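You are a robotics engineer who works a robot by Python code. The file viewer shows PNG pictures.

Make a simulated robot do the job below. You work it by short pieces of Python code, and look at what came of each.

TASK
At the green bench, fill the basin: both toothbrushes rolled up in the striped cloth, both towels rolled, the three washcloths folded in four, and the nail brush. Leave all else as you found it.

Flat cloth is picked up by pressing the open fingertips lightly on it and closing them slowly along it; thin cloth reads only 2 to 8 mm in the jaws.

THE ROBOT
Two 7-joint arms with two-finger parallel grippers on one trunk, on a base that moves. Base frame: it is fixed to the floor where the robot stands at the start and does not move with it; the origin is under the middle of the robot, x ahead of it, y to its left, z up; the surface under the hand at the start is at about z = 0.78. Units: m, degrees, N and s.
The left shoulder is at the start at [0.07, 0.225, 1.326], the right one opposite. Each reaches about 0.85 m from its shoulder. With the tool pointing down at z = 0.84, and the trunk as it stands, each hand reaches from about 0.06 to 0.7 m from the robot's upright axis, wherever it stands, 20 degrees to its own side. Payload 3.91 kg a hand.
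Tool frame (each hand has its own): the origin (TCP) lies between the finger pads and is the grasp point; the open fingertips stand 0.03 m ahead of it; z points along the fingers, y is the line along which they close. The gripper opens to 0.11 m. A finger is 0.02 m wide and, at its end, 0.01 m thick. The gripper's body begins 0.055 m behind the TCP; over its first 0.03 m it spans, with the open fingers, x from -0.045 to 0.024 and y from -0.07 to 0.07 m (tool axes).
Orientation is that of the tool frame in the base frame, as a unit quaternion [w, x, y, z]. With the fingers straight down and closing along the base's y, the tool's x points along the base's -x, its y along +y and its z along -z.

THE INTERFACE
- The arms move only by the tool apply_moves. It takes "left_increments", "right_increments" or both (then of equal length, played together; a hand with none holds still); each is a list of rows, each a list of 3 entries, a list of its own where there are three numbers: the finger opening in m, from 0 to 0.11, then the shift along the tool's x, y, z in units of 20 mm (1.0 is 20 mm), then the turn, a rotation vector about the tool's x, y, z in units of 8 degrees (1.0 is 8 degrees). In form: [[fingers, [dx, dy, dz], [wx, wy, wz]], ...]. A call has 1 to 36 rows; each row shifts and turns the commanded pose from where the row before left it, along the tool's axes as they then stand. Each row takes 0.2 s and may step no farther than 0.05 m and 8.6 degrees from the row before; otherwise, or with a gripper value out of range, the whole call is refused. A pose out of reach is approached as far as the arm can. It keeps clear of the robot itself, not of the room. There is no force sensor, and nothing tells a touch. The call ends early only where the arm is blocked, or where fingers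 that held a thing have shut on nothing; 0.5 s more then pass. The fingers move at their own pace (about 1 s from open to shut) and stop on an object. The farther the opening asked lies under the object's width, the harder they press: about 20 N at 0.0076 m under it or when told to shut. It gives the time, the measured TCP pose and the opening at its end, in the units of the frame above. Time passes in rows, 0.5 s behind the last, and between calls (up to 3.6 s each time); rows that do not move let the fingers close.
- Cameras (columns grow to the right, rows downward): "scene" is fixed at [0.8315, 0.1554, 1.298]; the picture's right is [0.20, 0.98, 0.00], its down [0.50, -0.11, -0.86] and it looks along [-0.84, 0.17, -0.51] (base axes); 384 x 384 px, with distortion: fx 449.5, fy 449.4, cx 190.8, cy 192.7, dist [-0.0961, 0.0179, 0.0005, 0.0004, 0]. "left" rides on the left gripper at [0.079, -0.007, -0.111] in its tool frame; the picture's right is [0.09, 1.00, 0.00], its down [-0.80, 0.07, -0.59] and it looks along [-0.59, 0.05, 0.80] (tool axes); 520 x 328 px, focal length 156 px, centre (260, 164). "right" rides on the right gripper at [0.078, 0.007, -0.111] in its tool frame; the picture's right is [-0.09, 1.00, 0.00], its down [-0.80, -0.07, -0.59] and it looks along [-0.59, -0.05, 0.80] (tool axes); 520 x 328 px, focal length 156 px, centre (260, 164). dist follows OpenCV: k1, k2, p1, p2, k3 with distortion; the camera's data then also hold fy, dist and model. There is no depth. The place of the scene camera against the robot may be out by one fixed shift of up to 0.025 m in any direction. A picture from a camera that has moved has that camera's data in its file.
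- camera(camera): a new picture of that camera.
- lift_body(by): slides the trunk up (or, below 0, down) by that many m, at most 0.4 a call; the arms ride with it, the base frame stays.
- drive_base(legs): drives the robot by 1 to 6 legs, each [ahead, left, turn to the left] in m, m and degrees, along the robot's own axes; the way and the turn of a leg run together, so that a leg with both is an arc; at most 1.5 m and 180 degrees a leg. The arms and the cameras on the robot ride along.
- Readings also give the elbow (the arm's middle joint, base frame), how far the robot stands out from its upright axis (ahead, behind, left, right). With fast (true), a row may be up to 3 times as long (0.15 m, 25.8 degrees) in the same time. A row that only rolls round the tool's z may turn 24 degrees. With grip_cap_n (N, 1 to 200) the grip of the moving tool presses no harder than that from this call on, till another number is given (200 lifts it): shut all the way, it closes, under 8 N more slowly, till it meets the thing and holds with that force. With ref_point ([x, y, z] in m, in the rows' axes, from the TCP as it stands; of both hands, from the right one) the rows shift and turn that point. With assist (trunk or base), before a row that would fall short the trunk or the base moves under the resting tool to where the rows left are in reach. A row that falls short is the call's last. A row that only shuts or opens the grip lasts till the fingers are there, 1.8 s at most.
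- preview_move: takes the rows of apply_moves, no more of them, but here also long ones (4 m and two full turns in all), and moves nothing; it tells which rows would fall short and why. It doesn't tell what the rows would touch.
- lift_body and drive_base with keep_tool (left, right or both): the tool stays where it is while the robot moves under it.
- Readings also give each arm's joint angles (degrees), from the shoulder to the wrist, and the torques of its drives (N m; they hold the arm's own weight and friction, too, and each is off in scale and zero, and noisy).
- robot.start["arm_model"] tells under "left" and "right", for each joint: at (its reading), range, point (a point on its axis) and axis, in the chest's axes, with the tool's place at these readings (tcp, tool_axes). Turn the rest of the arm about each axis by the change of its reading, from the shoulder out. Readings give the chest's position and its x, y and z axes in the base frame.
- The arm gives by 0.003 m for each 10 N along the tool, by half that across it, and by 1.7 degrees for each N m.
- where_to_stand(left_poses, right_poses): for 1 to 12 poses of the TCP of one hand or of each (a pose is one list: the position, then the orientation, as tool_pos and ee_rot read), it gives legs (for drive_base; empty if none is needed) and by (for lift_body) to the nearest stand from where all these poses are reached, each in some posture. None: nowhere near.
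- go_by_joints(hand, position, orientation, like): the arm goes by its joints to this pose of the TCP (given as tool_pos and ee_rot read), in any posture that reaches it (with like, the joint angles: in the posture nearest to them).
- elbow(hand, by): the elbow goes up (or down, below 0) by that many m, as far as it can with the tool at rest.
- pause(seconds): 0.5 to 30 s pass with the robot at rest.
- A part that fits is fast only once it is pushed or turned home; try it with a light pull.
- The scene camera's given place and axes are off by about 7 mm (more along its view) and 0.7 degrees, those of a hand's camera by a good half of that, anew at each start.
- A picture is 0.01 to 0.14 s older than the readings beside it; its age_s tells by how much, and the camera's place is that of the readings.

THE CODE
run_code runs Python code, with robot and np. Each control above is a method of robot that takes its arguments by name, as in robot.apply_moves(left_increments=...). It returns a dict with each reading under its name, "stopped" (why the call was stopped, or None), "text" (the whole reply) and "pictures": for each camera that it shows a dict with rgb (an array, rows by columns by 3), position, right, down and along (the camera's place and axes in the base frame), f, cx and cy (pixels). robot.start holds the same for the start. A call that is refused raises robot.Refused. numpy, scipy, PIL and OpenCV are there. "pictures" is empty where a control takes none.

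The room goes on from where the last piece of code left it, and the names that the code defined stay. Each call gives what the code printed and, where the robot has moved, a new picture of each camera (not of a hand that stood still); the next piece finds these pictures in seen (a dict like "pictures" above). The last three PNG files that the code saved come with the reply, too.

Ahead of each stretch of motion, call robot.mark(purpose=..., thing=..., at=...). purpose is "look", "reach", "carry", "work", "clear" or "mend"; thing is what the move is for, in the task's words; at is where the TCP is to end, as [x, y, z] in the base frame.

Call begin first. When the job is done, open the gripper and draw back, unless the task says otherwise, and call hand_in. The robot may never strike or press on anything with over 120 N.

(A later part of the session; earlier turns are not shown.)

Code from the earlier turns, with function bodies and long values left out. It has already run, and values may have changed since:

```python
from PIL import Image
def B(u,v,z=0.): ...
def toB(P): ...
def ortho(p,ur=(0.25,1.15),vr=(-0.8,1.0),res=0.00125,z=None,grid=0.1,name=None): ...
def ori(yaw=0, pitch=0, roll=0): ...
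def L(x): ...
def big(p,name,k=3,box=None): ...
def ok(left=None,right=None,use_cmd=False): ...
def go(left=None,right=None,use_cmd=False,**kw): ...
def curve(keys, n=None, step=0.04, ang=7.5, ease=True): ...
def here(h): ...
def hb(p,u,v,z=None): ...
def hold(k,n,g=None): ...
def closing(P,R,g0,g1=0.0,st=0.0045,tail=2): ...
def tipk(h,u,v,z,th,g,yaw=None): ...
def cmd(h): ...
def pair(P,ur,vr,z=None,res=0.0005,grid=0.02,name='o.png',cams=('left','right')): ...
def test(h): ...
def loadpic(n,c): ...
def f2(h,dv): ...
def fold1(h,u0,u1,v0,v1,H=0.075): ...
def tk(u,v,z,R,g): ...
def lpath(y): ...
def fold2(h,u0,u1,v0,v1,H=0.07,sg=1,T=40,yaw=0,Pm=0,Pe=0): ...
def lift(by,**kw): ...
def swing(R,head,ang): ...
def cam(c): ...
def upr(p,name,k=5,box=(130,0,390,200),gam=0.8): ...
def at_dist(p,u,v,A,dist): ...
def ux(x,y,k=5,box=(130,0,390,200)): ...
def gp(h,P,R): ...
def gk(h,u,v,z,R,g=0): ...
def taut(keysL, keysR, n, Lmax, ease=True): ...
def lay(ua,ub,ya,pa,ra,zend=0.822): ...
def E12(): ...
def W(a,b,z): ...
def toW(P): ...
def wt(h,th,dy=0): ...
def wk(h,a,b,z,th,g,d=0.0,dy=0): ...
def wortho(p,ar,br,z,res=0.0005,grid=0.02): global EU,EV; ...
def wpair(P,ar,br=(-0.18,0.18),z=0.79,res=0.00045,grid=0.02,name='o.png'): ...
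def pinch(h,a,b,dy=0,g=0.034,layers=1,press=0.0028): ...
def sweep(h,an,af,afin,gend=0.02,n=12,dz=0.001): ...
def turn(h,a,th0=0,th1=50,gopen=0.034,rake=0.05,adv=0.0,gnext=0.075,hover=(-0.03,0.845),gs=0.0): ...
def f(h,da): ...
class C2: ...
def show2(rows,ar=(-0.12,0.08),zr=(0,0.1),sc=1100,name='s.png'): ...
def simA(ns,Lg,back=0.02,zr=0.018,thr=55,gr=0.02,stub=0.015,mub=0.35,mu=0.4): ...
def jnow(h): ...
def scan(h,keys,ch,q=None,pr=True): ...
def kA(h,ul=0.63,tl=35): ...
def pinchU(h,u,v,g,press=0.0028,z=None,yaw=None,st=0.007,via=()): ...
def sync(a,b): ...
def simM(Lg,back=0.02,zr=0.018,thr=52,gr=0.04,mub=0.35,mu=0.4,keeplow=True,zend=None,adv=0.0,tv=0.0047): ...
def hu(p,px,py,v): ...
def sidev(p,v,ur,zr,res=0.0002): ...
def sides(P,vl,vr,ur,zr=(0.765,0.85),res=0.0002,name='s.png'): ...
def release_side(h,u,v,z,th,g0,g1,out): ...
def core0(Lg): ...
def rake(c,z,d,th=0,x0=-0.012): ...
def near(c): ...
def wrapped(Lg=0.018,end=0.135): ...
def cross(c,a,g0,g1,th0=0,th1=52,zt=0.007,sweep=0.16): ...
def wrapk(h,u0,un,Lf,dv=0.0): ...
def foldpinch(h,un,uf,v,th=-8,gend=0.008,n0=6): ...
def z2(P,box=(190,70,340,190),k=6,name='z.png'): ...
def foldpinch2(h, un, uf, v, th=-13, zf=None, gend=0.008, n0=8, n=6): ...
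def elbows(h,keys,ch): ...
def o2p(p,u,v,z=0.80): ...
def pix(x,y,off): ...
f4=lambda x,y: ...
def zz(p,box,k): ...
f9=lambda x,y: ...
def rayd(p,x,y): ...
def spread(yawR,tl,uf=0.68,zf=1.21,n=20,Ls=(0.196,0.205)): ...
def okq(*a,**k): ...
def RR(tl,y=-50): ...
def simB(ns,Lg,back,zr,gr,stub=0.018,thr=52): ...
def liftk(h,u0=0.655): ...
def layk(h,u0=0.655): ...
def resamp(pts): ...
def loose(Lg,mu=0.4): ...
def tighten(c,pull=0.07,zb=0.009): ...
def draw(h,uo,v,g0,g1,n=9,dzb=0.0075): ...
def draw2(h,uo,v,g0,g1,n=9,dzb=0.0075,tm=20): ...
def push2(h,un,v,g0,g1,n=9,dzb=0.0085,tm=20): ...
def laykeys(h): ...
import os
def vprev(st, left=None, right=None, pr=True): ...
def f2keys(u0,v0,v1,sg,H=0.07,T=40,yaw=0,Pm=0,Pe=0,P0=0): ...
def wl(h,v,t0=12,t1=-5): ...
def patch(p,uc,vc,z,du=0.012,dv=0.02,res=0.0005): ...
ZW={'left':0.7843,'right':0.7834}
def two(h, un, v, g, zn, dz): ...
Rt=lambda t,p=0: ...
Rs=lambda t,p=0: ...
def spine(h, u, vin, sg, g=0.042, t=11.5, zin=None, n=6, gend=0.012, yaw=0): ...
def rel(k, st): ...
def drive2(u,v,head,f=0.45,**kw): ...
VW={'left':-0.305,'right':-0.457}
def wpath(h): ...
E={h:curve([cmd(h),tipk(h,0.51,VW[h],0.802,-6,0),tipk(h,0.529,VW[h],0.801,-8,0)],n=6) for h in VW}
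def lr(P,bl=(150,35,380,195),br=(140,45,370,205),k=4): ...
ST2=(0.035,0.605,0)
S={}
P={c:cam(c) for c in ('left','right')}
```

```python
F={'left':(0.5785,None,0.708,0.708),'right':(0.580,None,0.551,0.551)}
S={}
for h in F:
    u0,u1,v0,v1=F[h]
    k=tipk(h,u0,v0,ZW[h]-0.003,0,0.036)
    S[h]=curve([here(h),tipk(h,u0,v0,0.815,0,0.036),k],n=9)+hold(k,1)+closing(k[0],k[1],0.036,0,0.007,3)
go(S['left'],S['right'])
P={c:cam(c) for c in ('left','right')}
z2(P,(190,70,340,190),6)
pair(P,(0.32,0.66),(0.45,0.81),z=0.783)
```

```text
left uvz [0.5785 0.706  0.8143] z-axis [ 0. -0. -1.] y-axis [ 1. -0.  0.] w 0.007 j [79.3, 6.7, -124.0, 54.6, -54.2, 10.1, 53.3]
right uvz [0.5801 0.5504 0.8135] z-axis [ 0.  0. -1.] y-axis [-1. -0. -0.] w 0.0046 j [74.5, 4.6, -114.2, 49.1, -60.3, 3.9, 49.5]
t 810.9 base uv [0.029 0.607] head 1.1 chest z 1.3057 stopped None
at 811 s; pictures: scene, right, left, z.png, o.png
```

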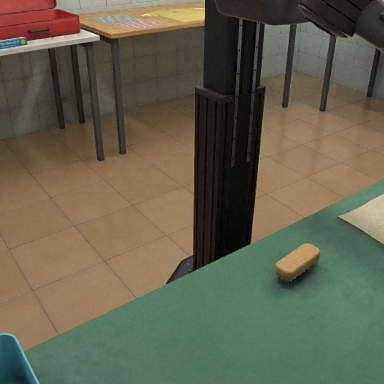

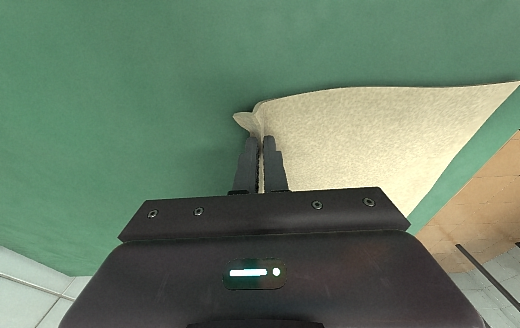

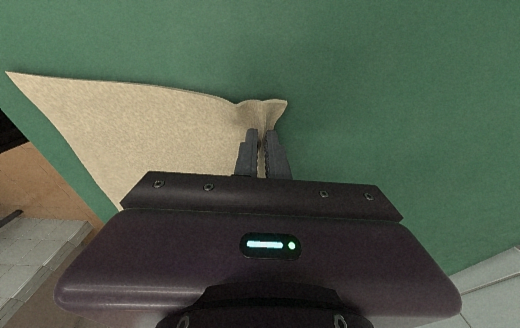

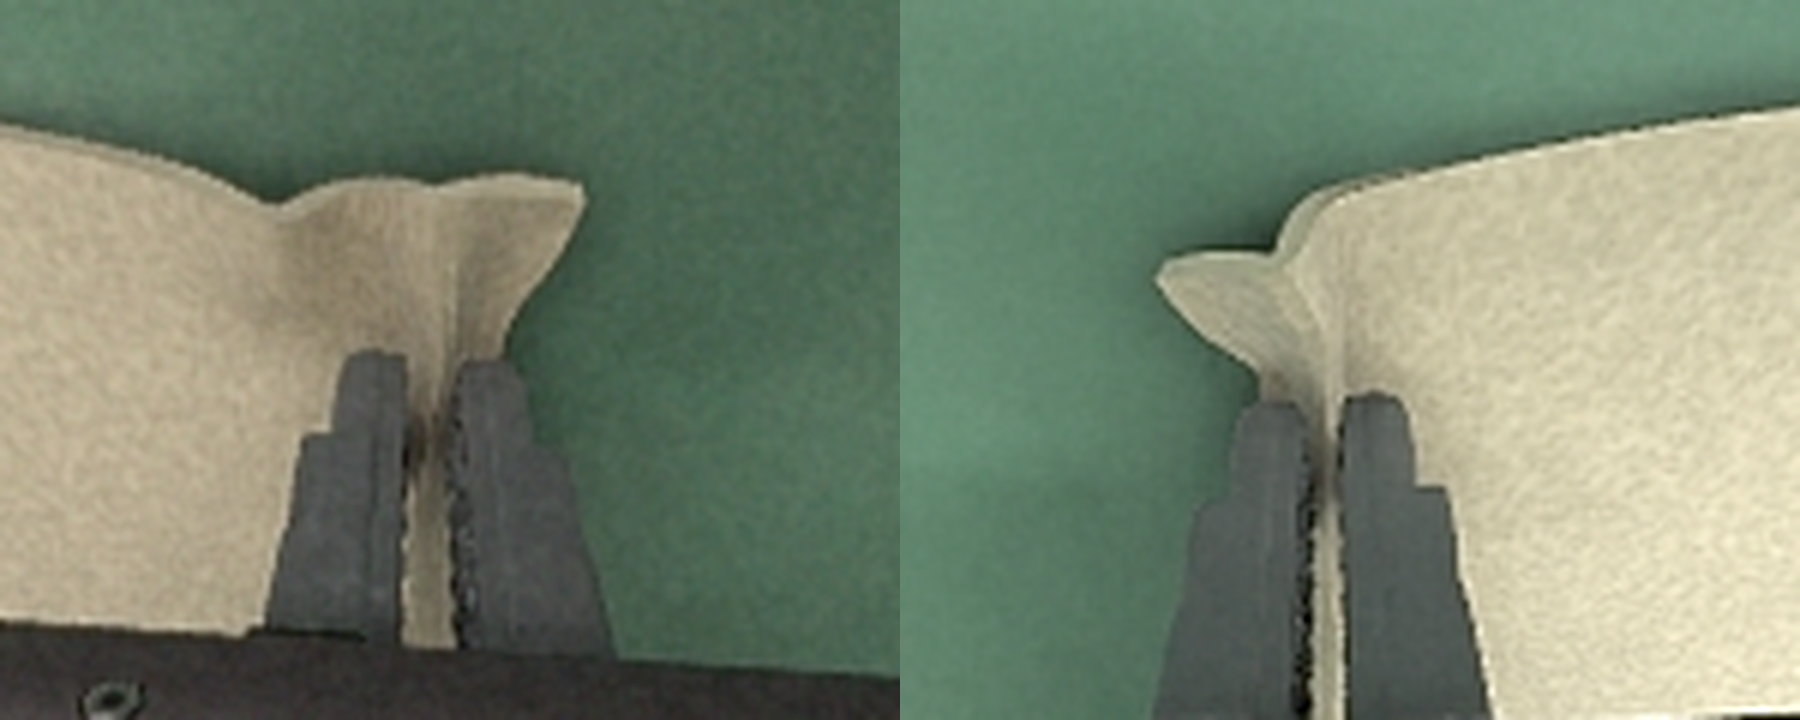

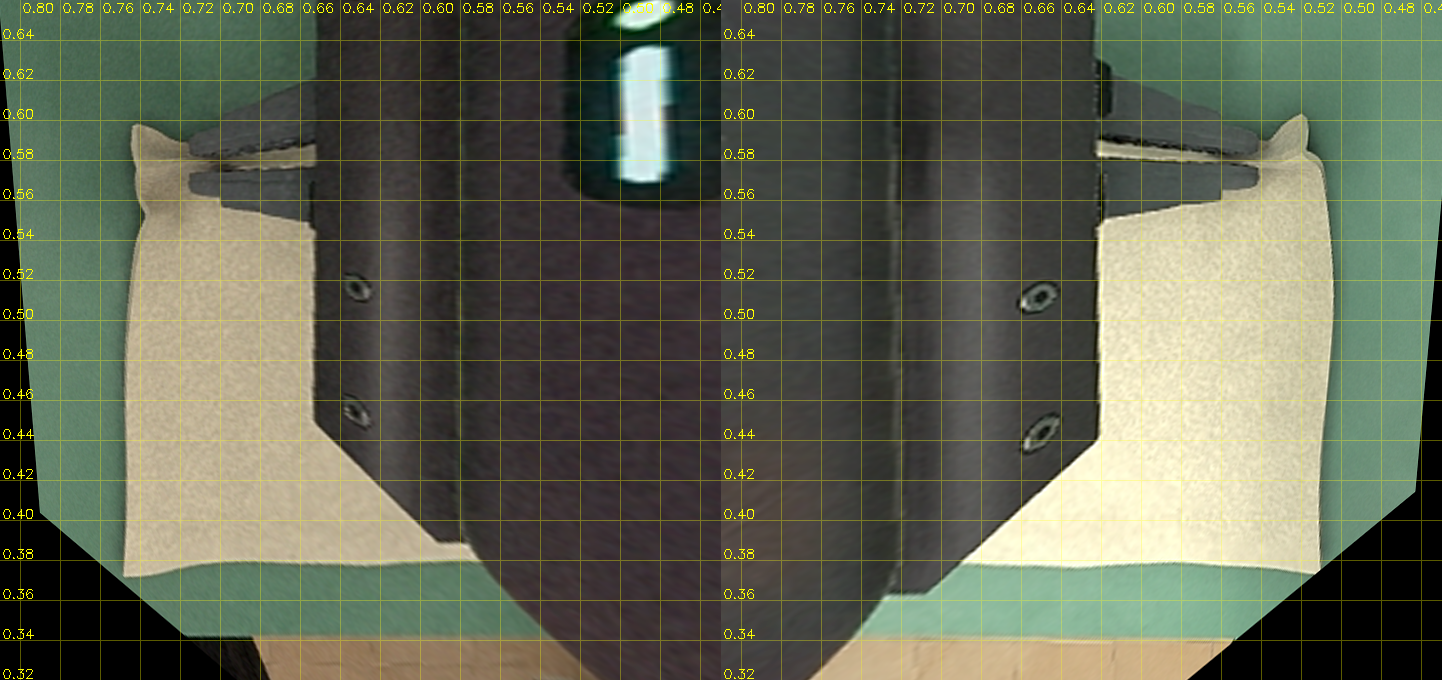

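```python
SF={}
for h in F:
    u0,_,v0,v1=F[h]; u1=0.418; D=u0-u1; H=0.075
    ks=[(u0-0.11*D,0.785+0.55*H,4),(u0-0.45*D,0.785+H,14),(u0-0.8*D,0.785+0.78*H,28),(u0-0.96*D,0.818,39),(u1,0.808,42)]
    SF[h]=curve([cmd(h)]+[tipk(h,u,v0,z,t,0) for u,z,t in ks],n=15)
RL={}
for h in F:
    v=F[h][2]; s=hold(SF[h][-1],2,0.024)
    RL[h]=s+curve([s[-1],tipk(h,0.388,v,0.812,38,0.024),tipk(h,0.381,v,0.842,25,0.03),tipk(h,0.41,v,0.866,8,0.036)],n=10)
robot.mark(purpose='work',thing='beige washcloth',at=L(SF['left'][-1][0]))
print(ok(SF['left']+RL['left'],SF['right']+RL['right'],True))
go(SF['left'],SF['right'],use_cmd=True)
P={c:cam(c) for c in ('left','right')}
z2(P,(170,50,360,190),5)
pair(P,(0.32,0.56),(0.45,0.81),z=0.785)
```

```text
True
left uvz [0.3975 0.7063 0.8303] z-axis [ 0.67  0.   -0.74] y-axis [ 0.74 -0.    0.67] w 0.0041 j [77.4, 18.7, -138.0, 112.5, -34.9, -71.1, 78.5]
right uvz [0.3983 0.5494 0.8307] z-axis [ 0.67  0.   -0.74] y-axis [-0.74 -0.   -0.67] w 0.0041 j [71.4, 15.6, -129.1, 108.5, -50.7, -72.4, 88.6]
t 815.0 base uv [0.029 0.607] head 1.1 chest z 1.3049 stopped None
at 815 s; pictures: scene, right, left, z.png, o.png
```

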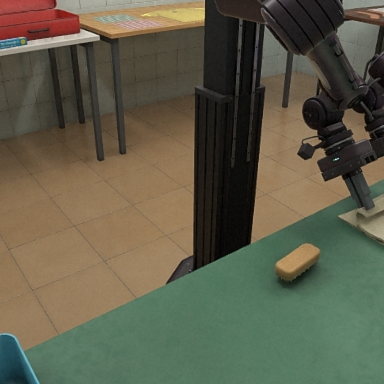

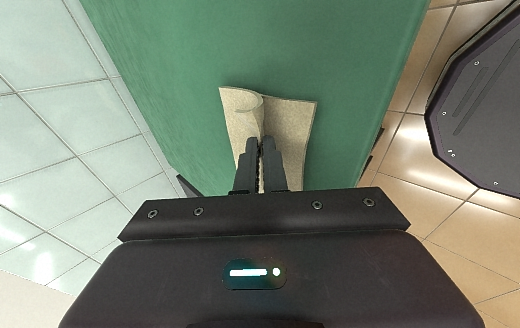

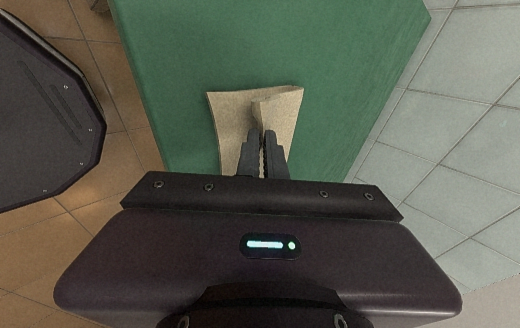

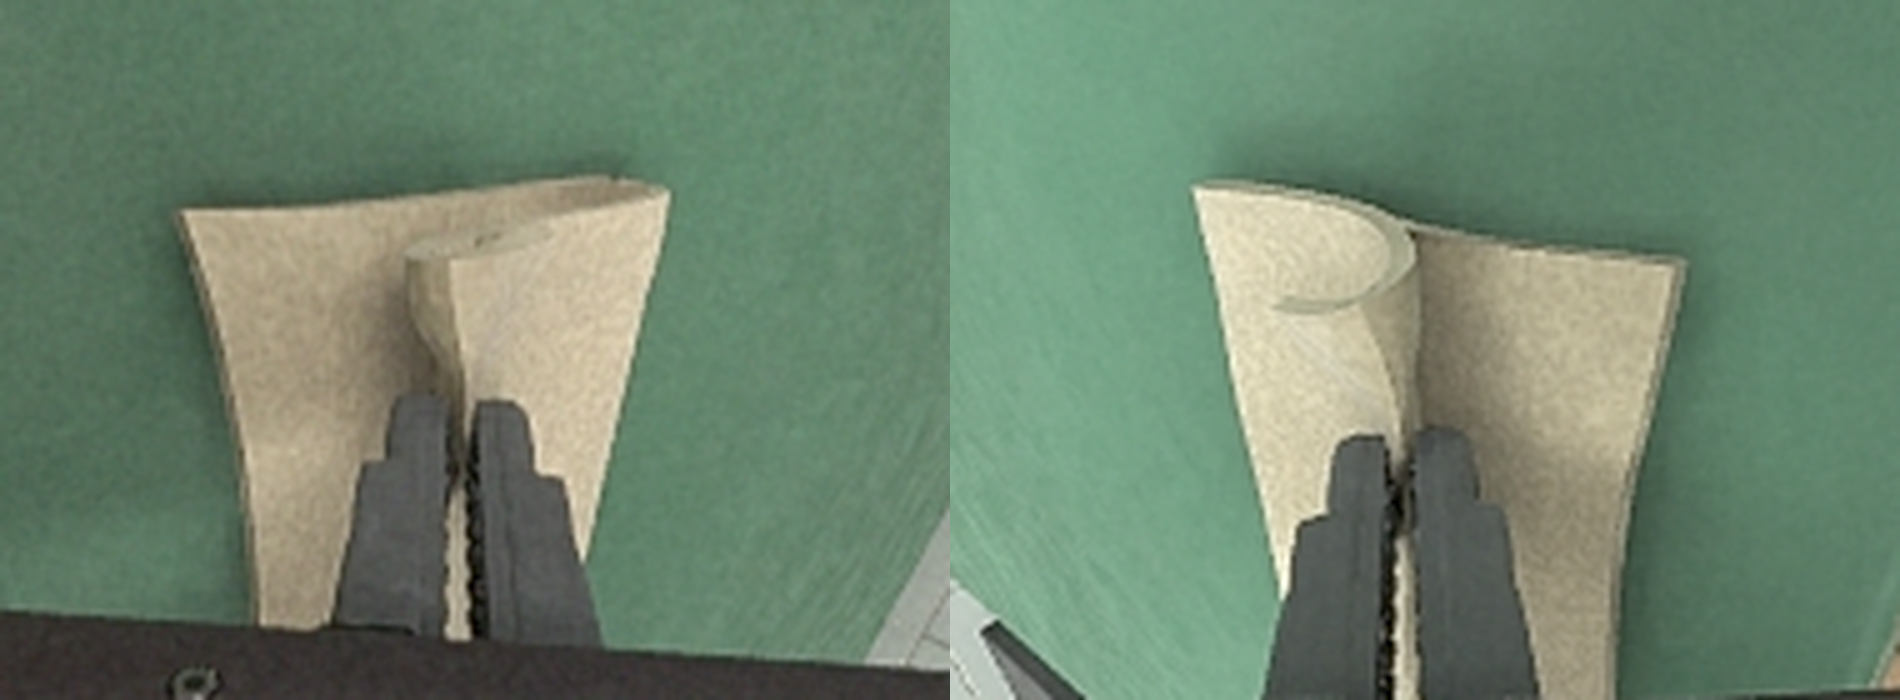

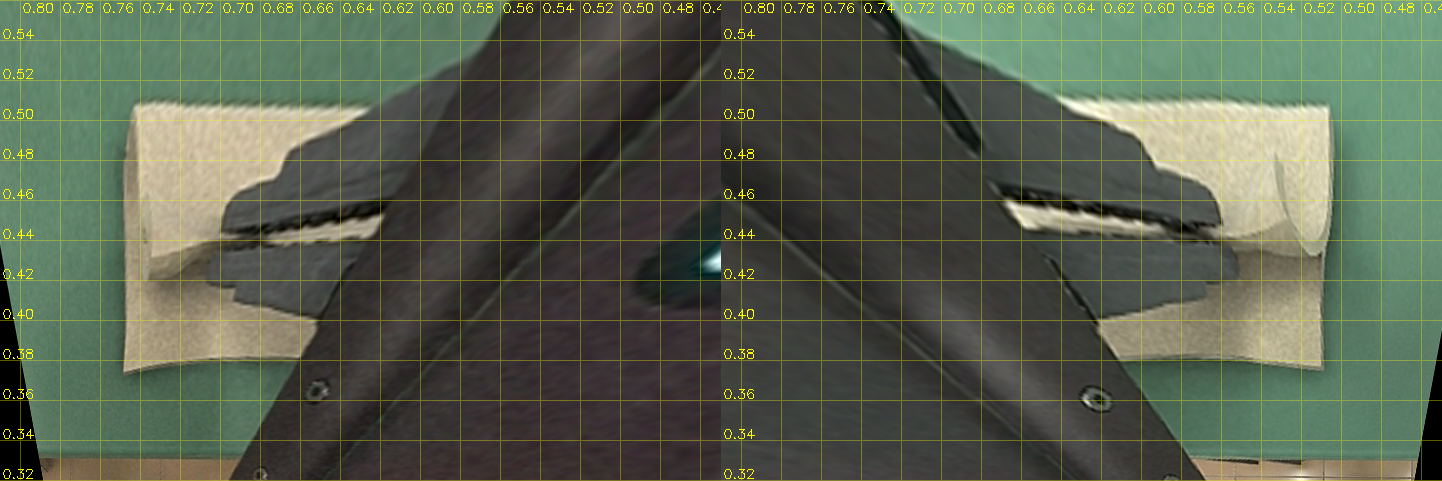

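```python
RL={}
for h in F:
    v=F[h][2]; k=tipk(h,0.411,v,0.808,43,0); s=[k,k]+hold(k,2,0.024)
    RL[h]=s+curve([s[-1],tipk(h,0.381,v,0.812,39,0.024),tipk(h,0.375,v,0.842,26,0.03),tipk(h,0.41,v,0.866,9,0.036)],n=10)
robot.mark(purpose='clear',thing='beige washcloth',at=L(RL['left'][-1][0]))
go(RL['left'],RL['right'],use_cmd=True)
P={c:cam(c) for c in ('left','right')}
z2(P,(170,50,360,190),5)
pair(P,(0.32,0.56),(0.45,0.81),z=0.787)
```

```text
left uvz [0.4044 0.7071 0.8962] z-axis [ 0.16  0.   -0.99] y-axis [ 0.99 -0.    0.16] w 0.0351 j [73.6, 33.5, -101.7, 112.8, -73.5, -29.6, 76.1]
right uvz [0.4053 0.5496 0.8962] z-axis [ 0.16 -0.   -0.99] y-axis [-0.99  0.   -0.16] w 0.037 j [77.2, 26.0, -105.6, 110.3, -73.0, -27.3, 83.9]
t 819.0 base uv [0.029 0.607] head 1.1 chest z 1.305 stopped None
at 819 s; pictures: scene, right, left, z.png, o.png
```

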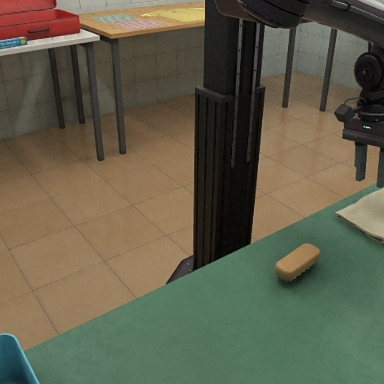

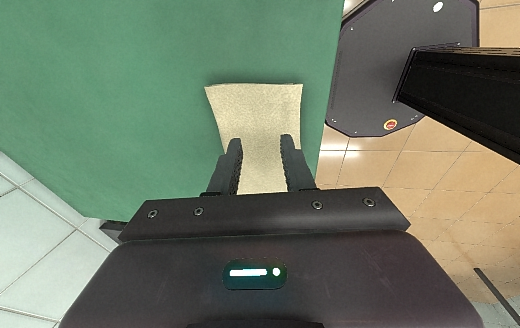

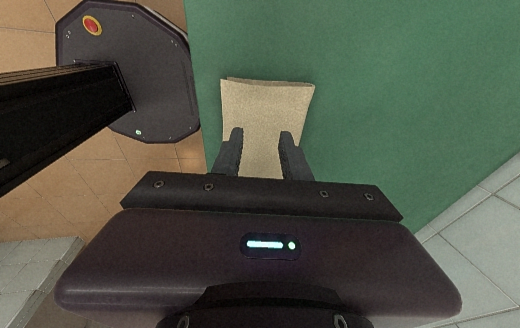

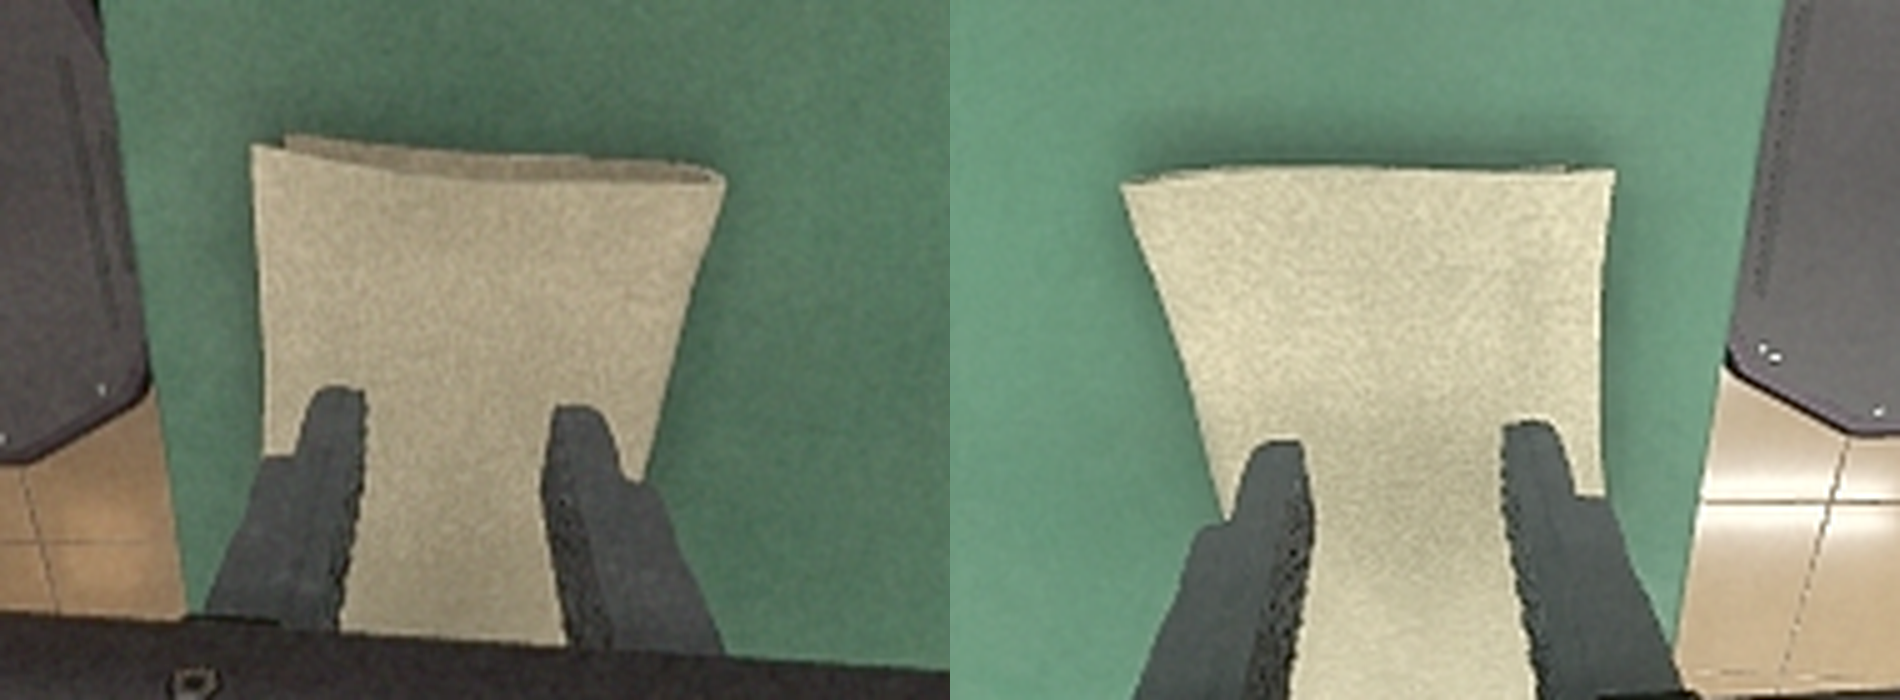

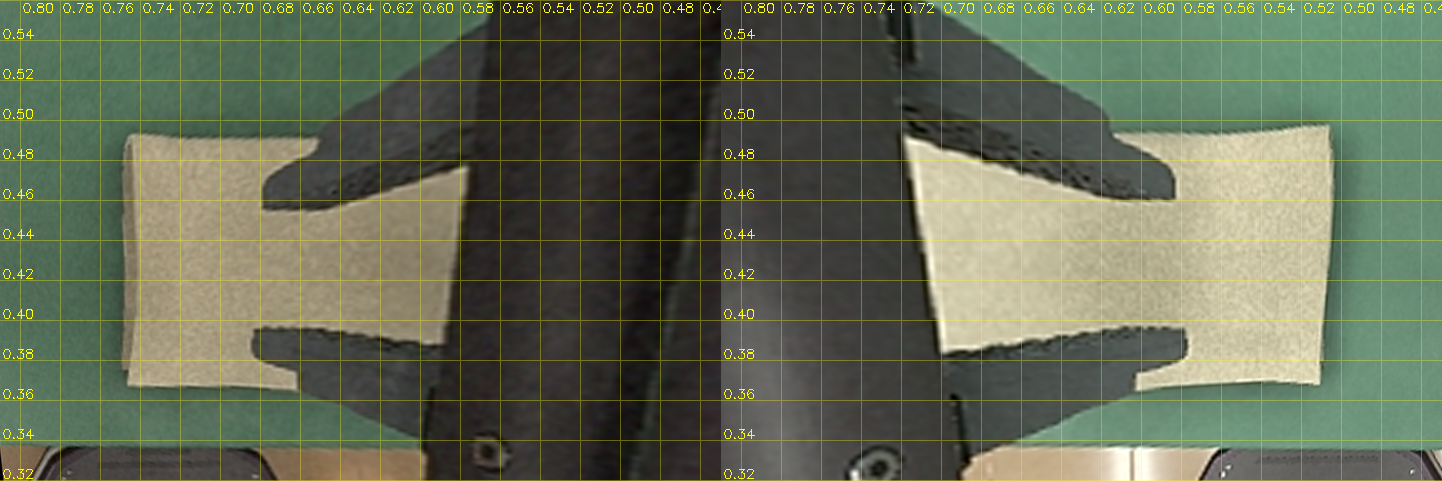

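```python
import glob
fs=sorted(glob.glob('pics/*'),key=os.path.getmtime); print(len(fs),fs[-8:])
big(P['left'],'a.png',2.5 if False else 2,(0,0,520,328))
big(P['right'],'b.png',2,(0,0,520,328))
```

```text
1456 ['pics/604_right.png', 'pics/620_scene.png', 'pics/017_right.png', 'pics/344_right.json', 'pics/501_left.png', 'pics/719_right.png', 'pics/439_right.json', 'pics/671_scene.png']
at 819 s; pictures: a.png, b.png
```

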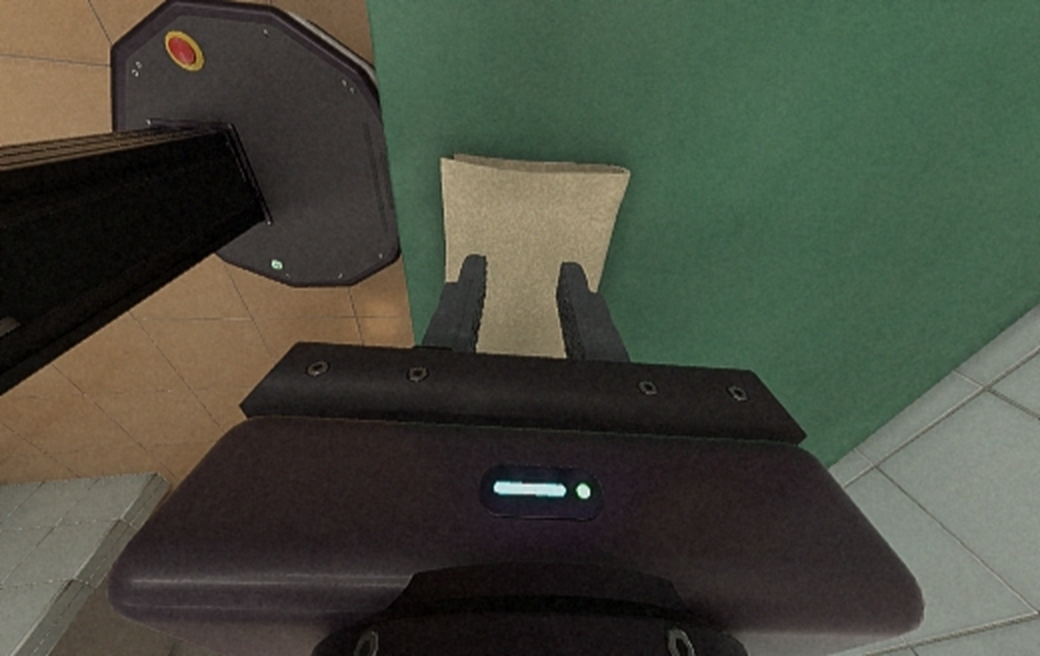

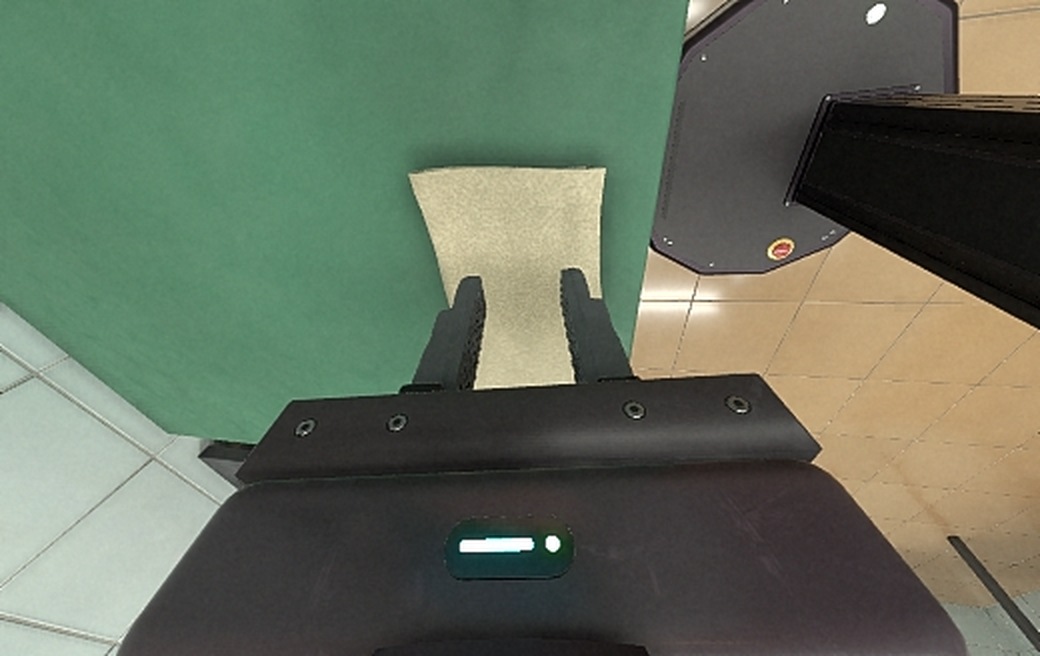

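```python
import json,re
fs=sorted(glob.glob('pics/*_right.json'),key=lambda f:int(re.findall(r'\d+',f)[0]))[-70:]
def loadp(f):
    d=json.load(open(f)); d={k:(np.array(v) if isinstance(v,list) else v) for k,v in d.items()}; d['rgb']=np.array(Image.open(f[:-5]+'.png').convert('RGB')); return d
print(json.load(open(fs[-1])))
for f in fs:
    d=loadp(f)
    if 'along' in d and toB(d['along'])[1]>0.3 and abs(toB(d['position'])[0]-0.61)<0.03: print(f,toB(d['position']).round(2)); pt=d
big(pt,'a.png',5,(330,0,520,200))
for x,y in ((413,0),(380,100),(352,183),(402,106),(422,60),(460,50)): print((x,y),hb(pt,x,y,0.76))
```

```text
{'position': [0.1511, 0.5868, 1.0052], 'right': [-0.932, -0.3259, -0.1588], 'down': [-0.3536, 0.7204, 0.5967], 'along': [-0.0801, 0.6122, -0.7866], 'f': 155.7, 'cx': 260.0, 'cy': 164.0, 'age_s': 0.097}
pics/681_right.json [0.58 0.41 0.92]
pics/682_right.json [0.58 0.41 0.92]
pics/686_right.json [0.61 0.41 0.98]
pics/687_right.json [0.61 0.41 0.98]
pics/691_right.json [0.62 0.42 0.99]
pics/692_right.json [0.62 0.42 0.99]
pics/734_right.json [0.61 0.42 0.93]
pics/735_right.json [0.61 0.42 0.93]
(413, 0) [0.5605 0.9667 0.76  ]
(380, 100) [0.7658 0.9838 0.76  ]
(352, 183) [1.1168 1.0059 0.76  ]
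(402, 106) [0.8501 1.2536 0.76  ]
(422, 60) [0.6941 1.2445 0.76  ]
(460, 50) [0.7168 1.9139 0.76  ]
at 819 s; pictures: a.png
```

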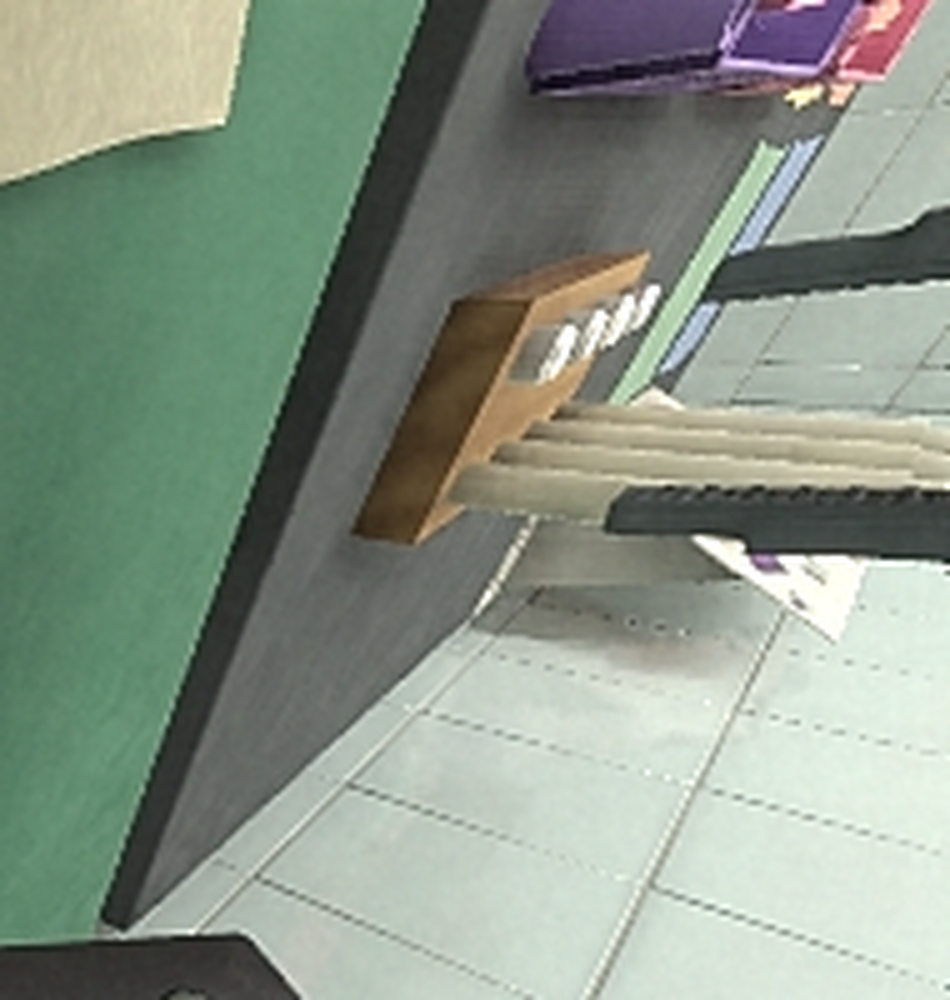

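```python
sl=curve([here('left'),tipk('left',0.415,0.80,0.885,8,0.04),tipk('left',0.415,0.877,0.90,8,0.042)],n=10)
k0=tk(0.431,0.7185,0.7842,ori(0),0.038)
sr=hold(here('right'),1)+curve([here('right'),tk(0.425,0.625,0.875,ori(45),0.038),tk(0.431,0.712,0.84,ori(6),0.038),tk(0.431,0.7185,0.812,ori(0),0.038),k0],n=20)
sr+=hold(k0,1)+closing(k0[0],k0[1],0.038,0,0.0065,3)
robot.mark(purpose='reach',thing='beige washcloth',at=L(k0[0]))
print(ok(sl,sr+f2keys(0.431,0.7185,0.56,-1)[2:]))
go(sl,sr)
P={c:cam(c) for c in ('left','right')}
big(P['right'],'z.png',5,(20,40,340,190))
ortho(P['right'],(0.34,0.54),(0.46,0.80),z=0.79,res=0.0004,grid=0.02,name='o.png');
```

```text
True
left uvz [0.4117 0.8768 0.9299] z-axis [ 0.14 -0.   -0.99] y-axis [ 0.99 -0.    0.14] w 0.0421 j [78.4, 67.1, -100.6, 120.3, -68.3, -20.6, 48.9]
right uvz [0.4313 0.7197 0.8168] z-axis [ 0. -0. -1.] y-axis [-0.  1. -0.] w 0.0076 j [66.7, -9.8, -105.3, 60.1, -68.7, -14.7, 161.0]
t 827.8 base uv [0.029 0.607] head 1.1 chest z 1.3056 stopped None
at 828 s; pictures: scene, right, left, z.png, o.png
```

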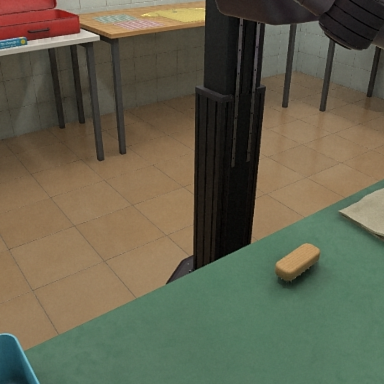

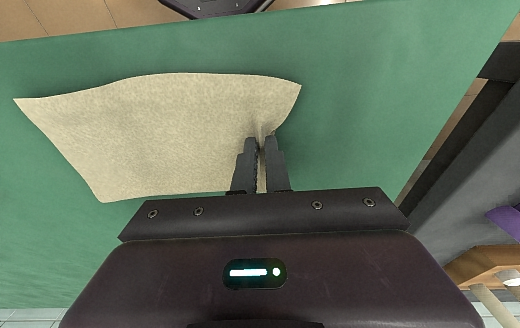

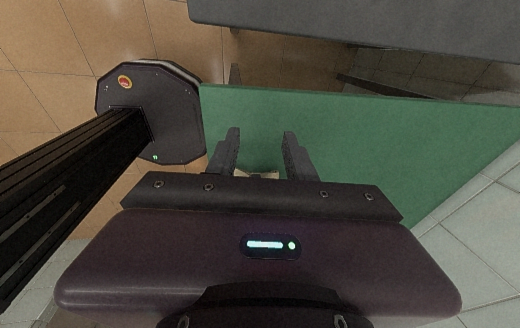

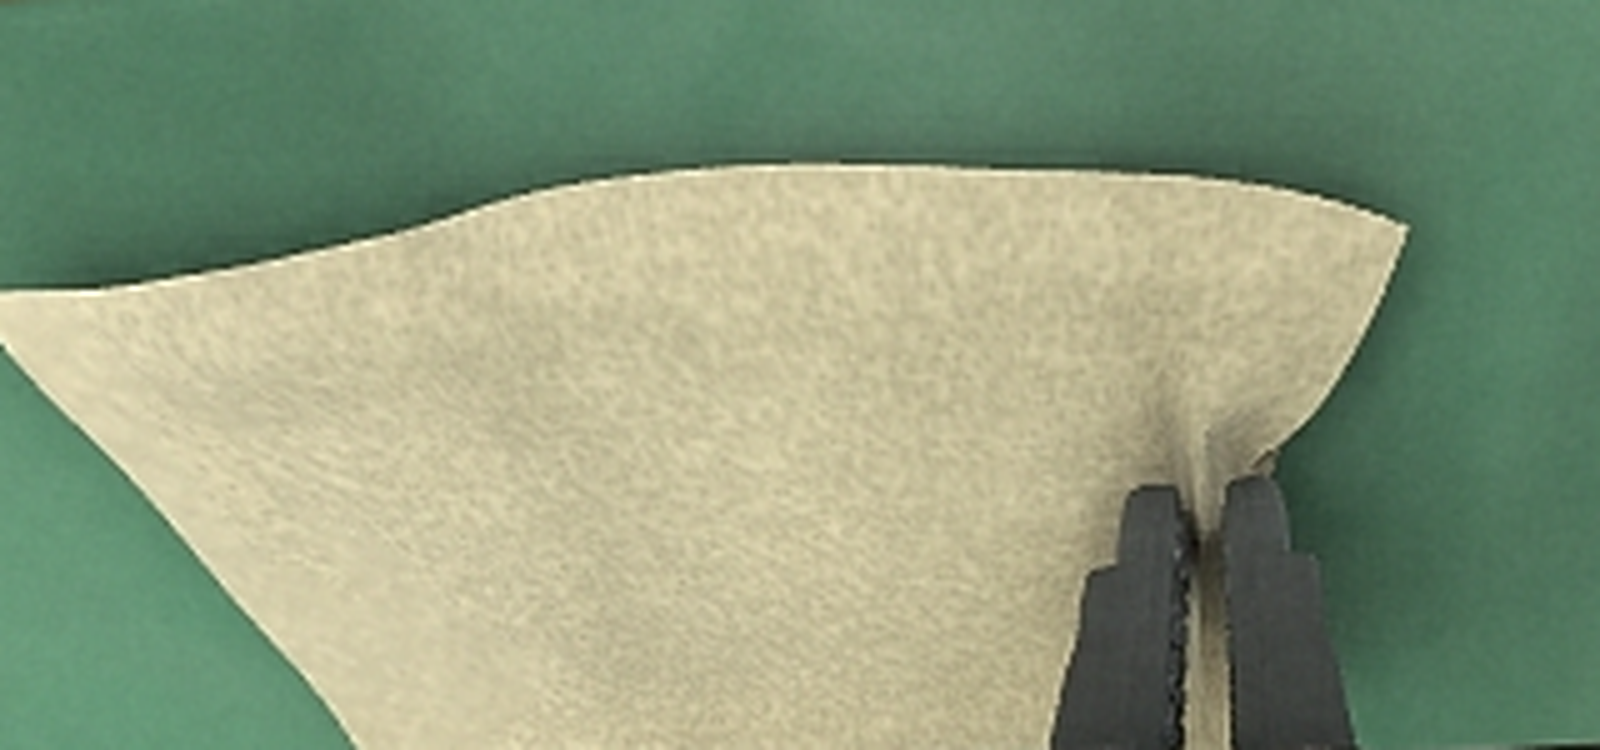

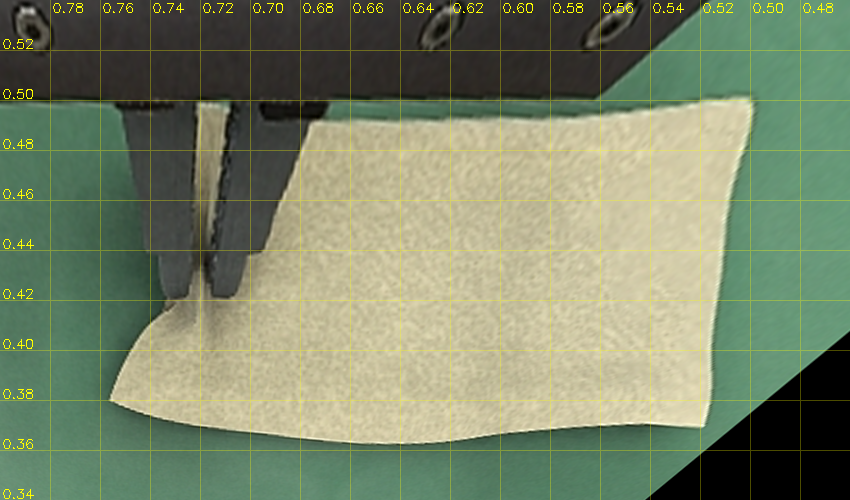

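```python
u=0.431; v0=0.7185; v1=0.558; D=v1-v0; H=0.068
ks=[(0.11,0.788+0.55*H,4),(0.45,0.788+H,14),(0.8,0.788+0.8*H,28),(0.96,0.821,38),(1,0.812,42)]
s1=curve([cmd('right')]+[tk(u,v0+D*k,z,Rt(t),0) for k,z,t in ks],n=14)
robot.mark(purpose='work',thing='beige washcloth',at=L(s1[-1][0]))
go(None,s1,use_cmd=True)
P={c:cam(c) for c in ('left','right')}
big(P['right'],'z.png',6,(150,40,370,190))
ortho(P['right'],(0.34,0.54),(0.46,0.70),z=0.787,res=0.0003,grid=0.02,name='o.png');
```

```text
left uvz [0.4118 0.8758 0.93  ] z-axis [ 0.14 -0.   -0.99] y-axis [ 0.99 -0.    0.14] w 0.0421 j [78.5, 67.3, -100.5, 120.5, -68.4, -20.5, 48.8]
right uvz [0.4311 0.5381 0.8345] z-axis [-0.    0.67 -0.74] y-axis [-0.01  0.74  0.67] w 0.0059 j [56.6, 49.6, -98.7, 96.9, -29.7, 8.0, 127.9]
t 830.8 base uv [0.029 0.607] head 1.1 chest z 1.3043 stopped None
at 831 s; pictures: scene, right, z.png, o.png
```

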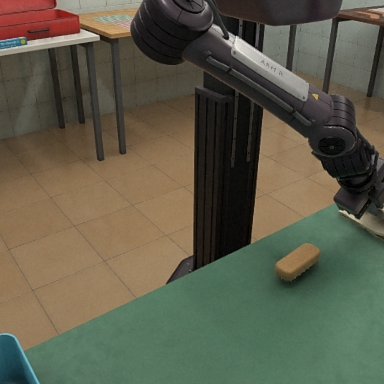

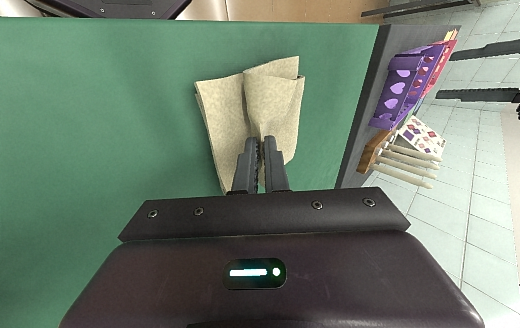

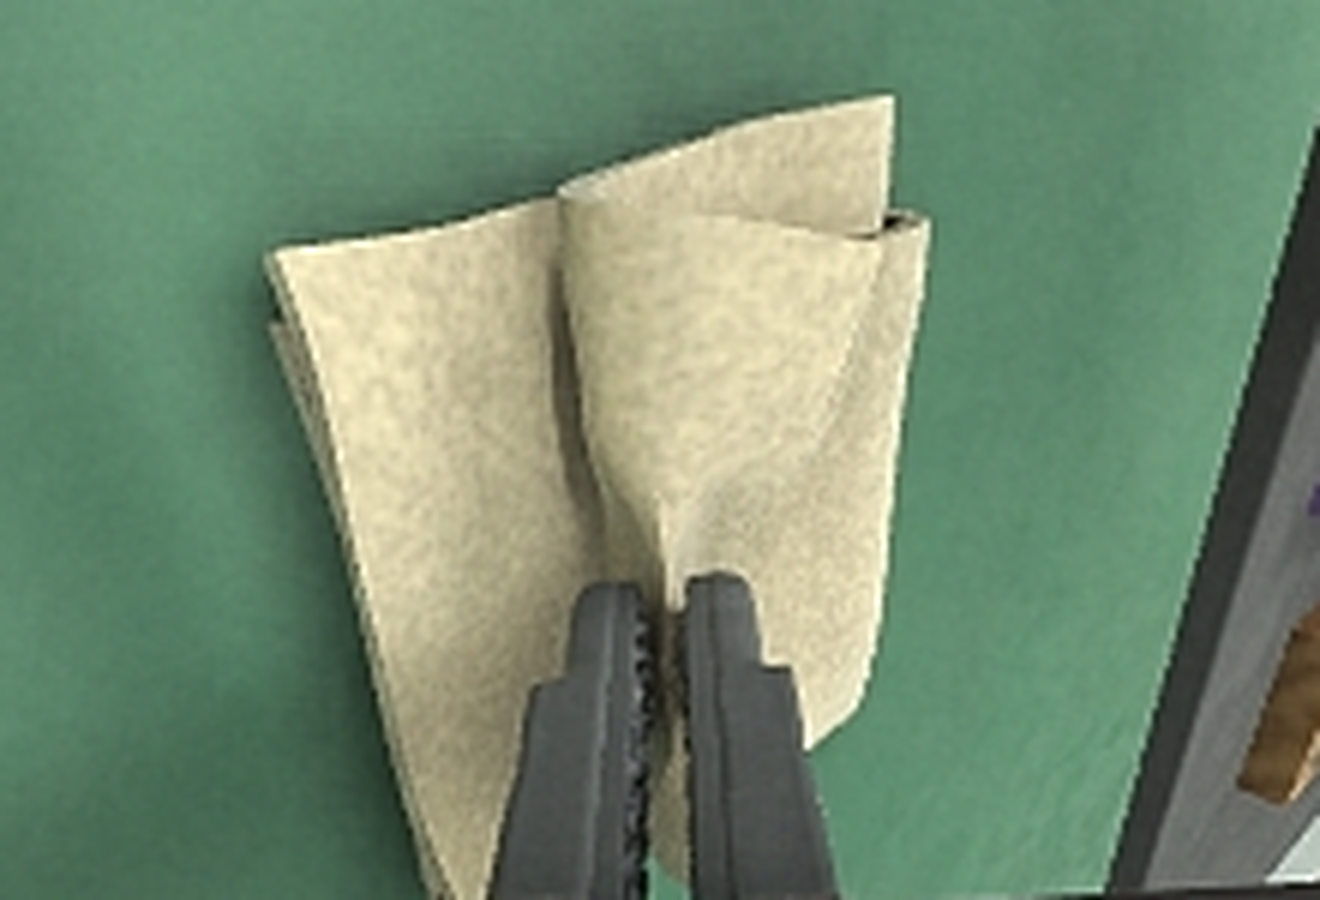

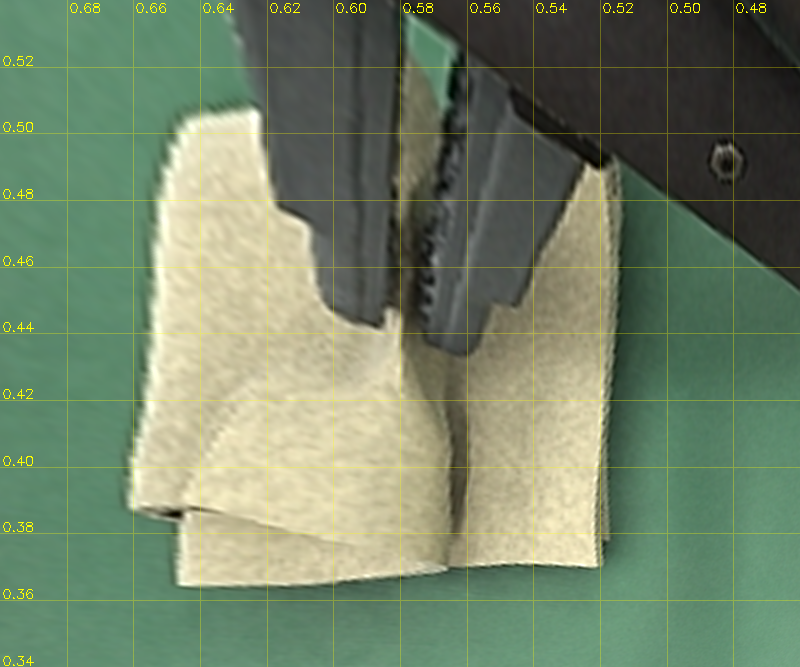

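```python
k=tk(u,0.554,0.812,Rt(42),0)
s=[k,k]+hold(k,2,0.024)
s+=curve([s[-1],tk(u,0.525,0.817,Rt(38),0.024),tk(u,0.515,0.845,Rt(25,4),0.03),tk(u,0.50,0.875,Rt(12,4),0.04)],n=9)
robot.mark(purpose='clear',thing='beige washcloth',at=L(s[-1][0]))
go(None,s,use_cmd=True)
P={c:cam(c) for c in ('left','right','scene')}
big(P['right'],'z.png',4,(40,20,400,190))
ortho(P['right'],(0.34,0.54),(0.24,0.70),z=0.795,res=0.0003,grid=0.02,name='o.png');
```

```text
left uvz [0.4118 0.8762 0.9298] z-axis [ 0.14 -0.   -0.99] y-axis [ 0.99 -0.    0.14] w 0.0421 j [78.4, 67.3, -100.6, 120.5, -68.3, -20.6, 48.8]
right uvz [0.4293 0.4934 0.9048] z-axis [ 0.07  0.21 -0.97] y-axis [-0.    0.98  0.21] w 0.0397 j [72.7, 47.9, -98.1, 112.4, -61.3, -16.4, 149.9]
t 834.3 base uv [0.029 0.607] head 1.1 chest z 1.305 stopped None
at 834 s; pictures: scene, right, z.png, o.png
```

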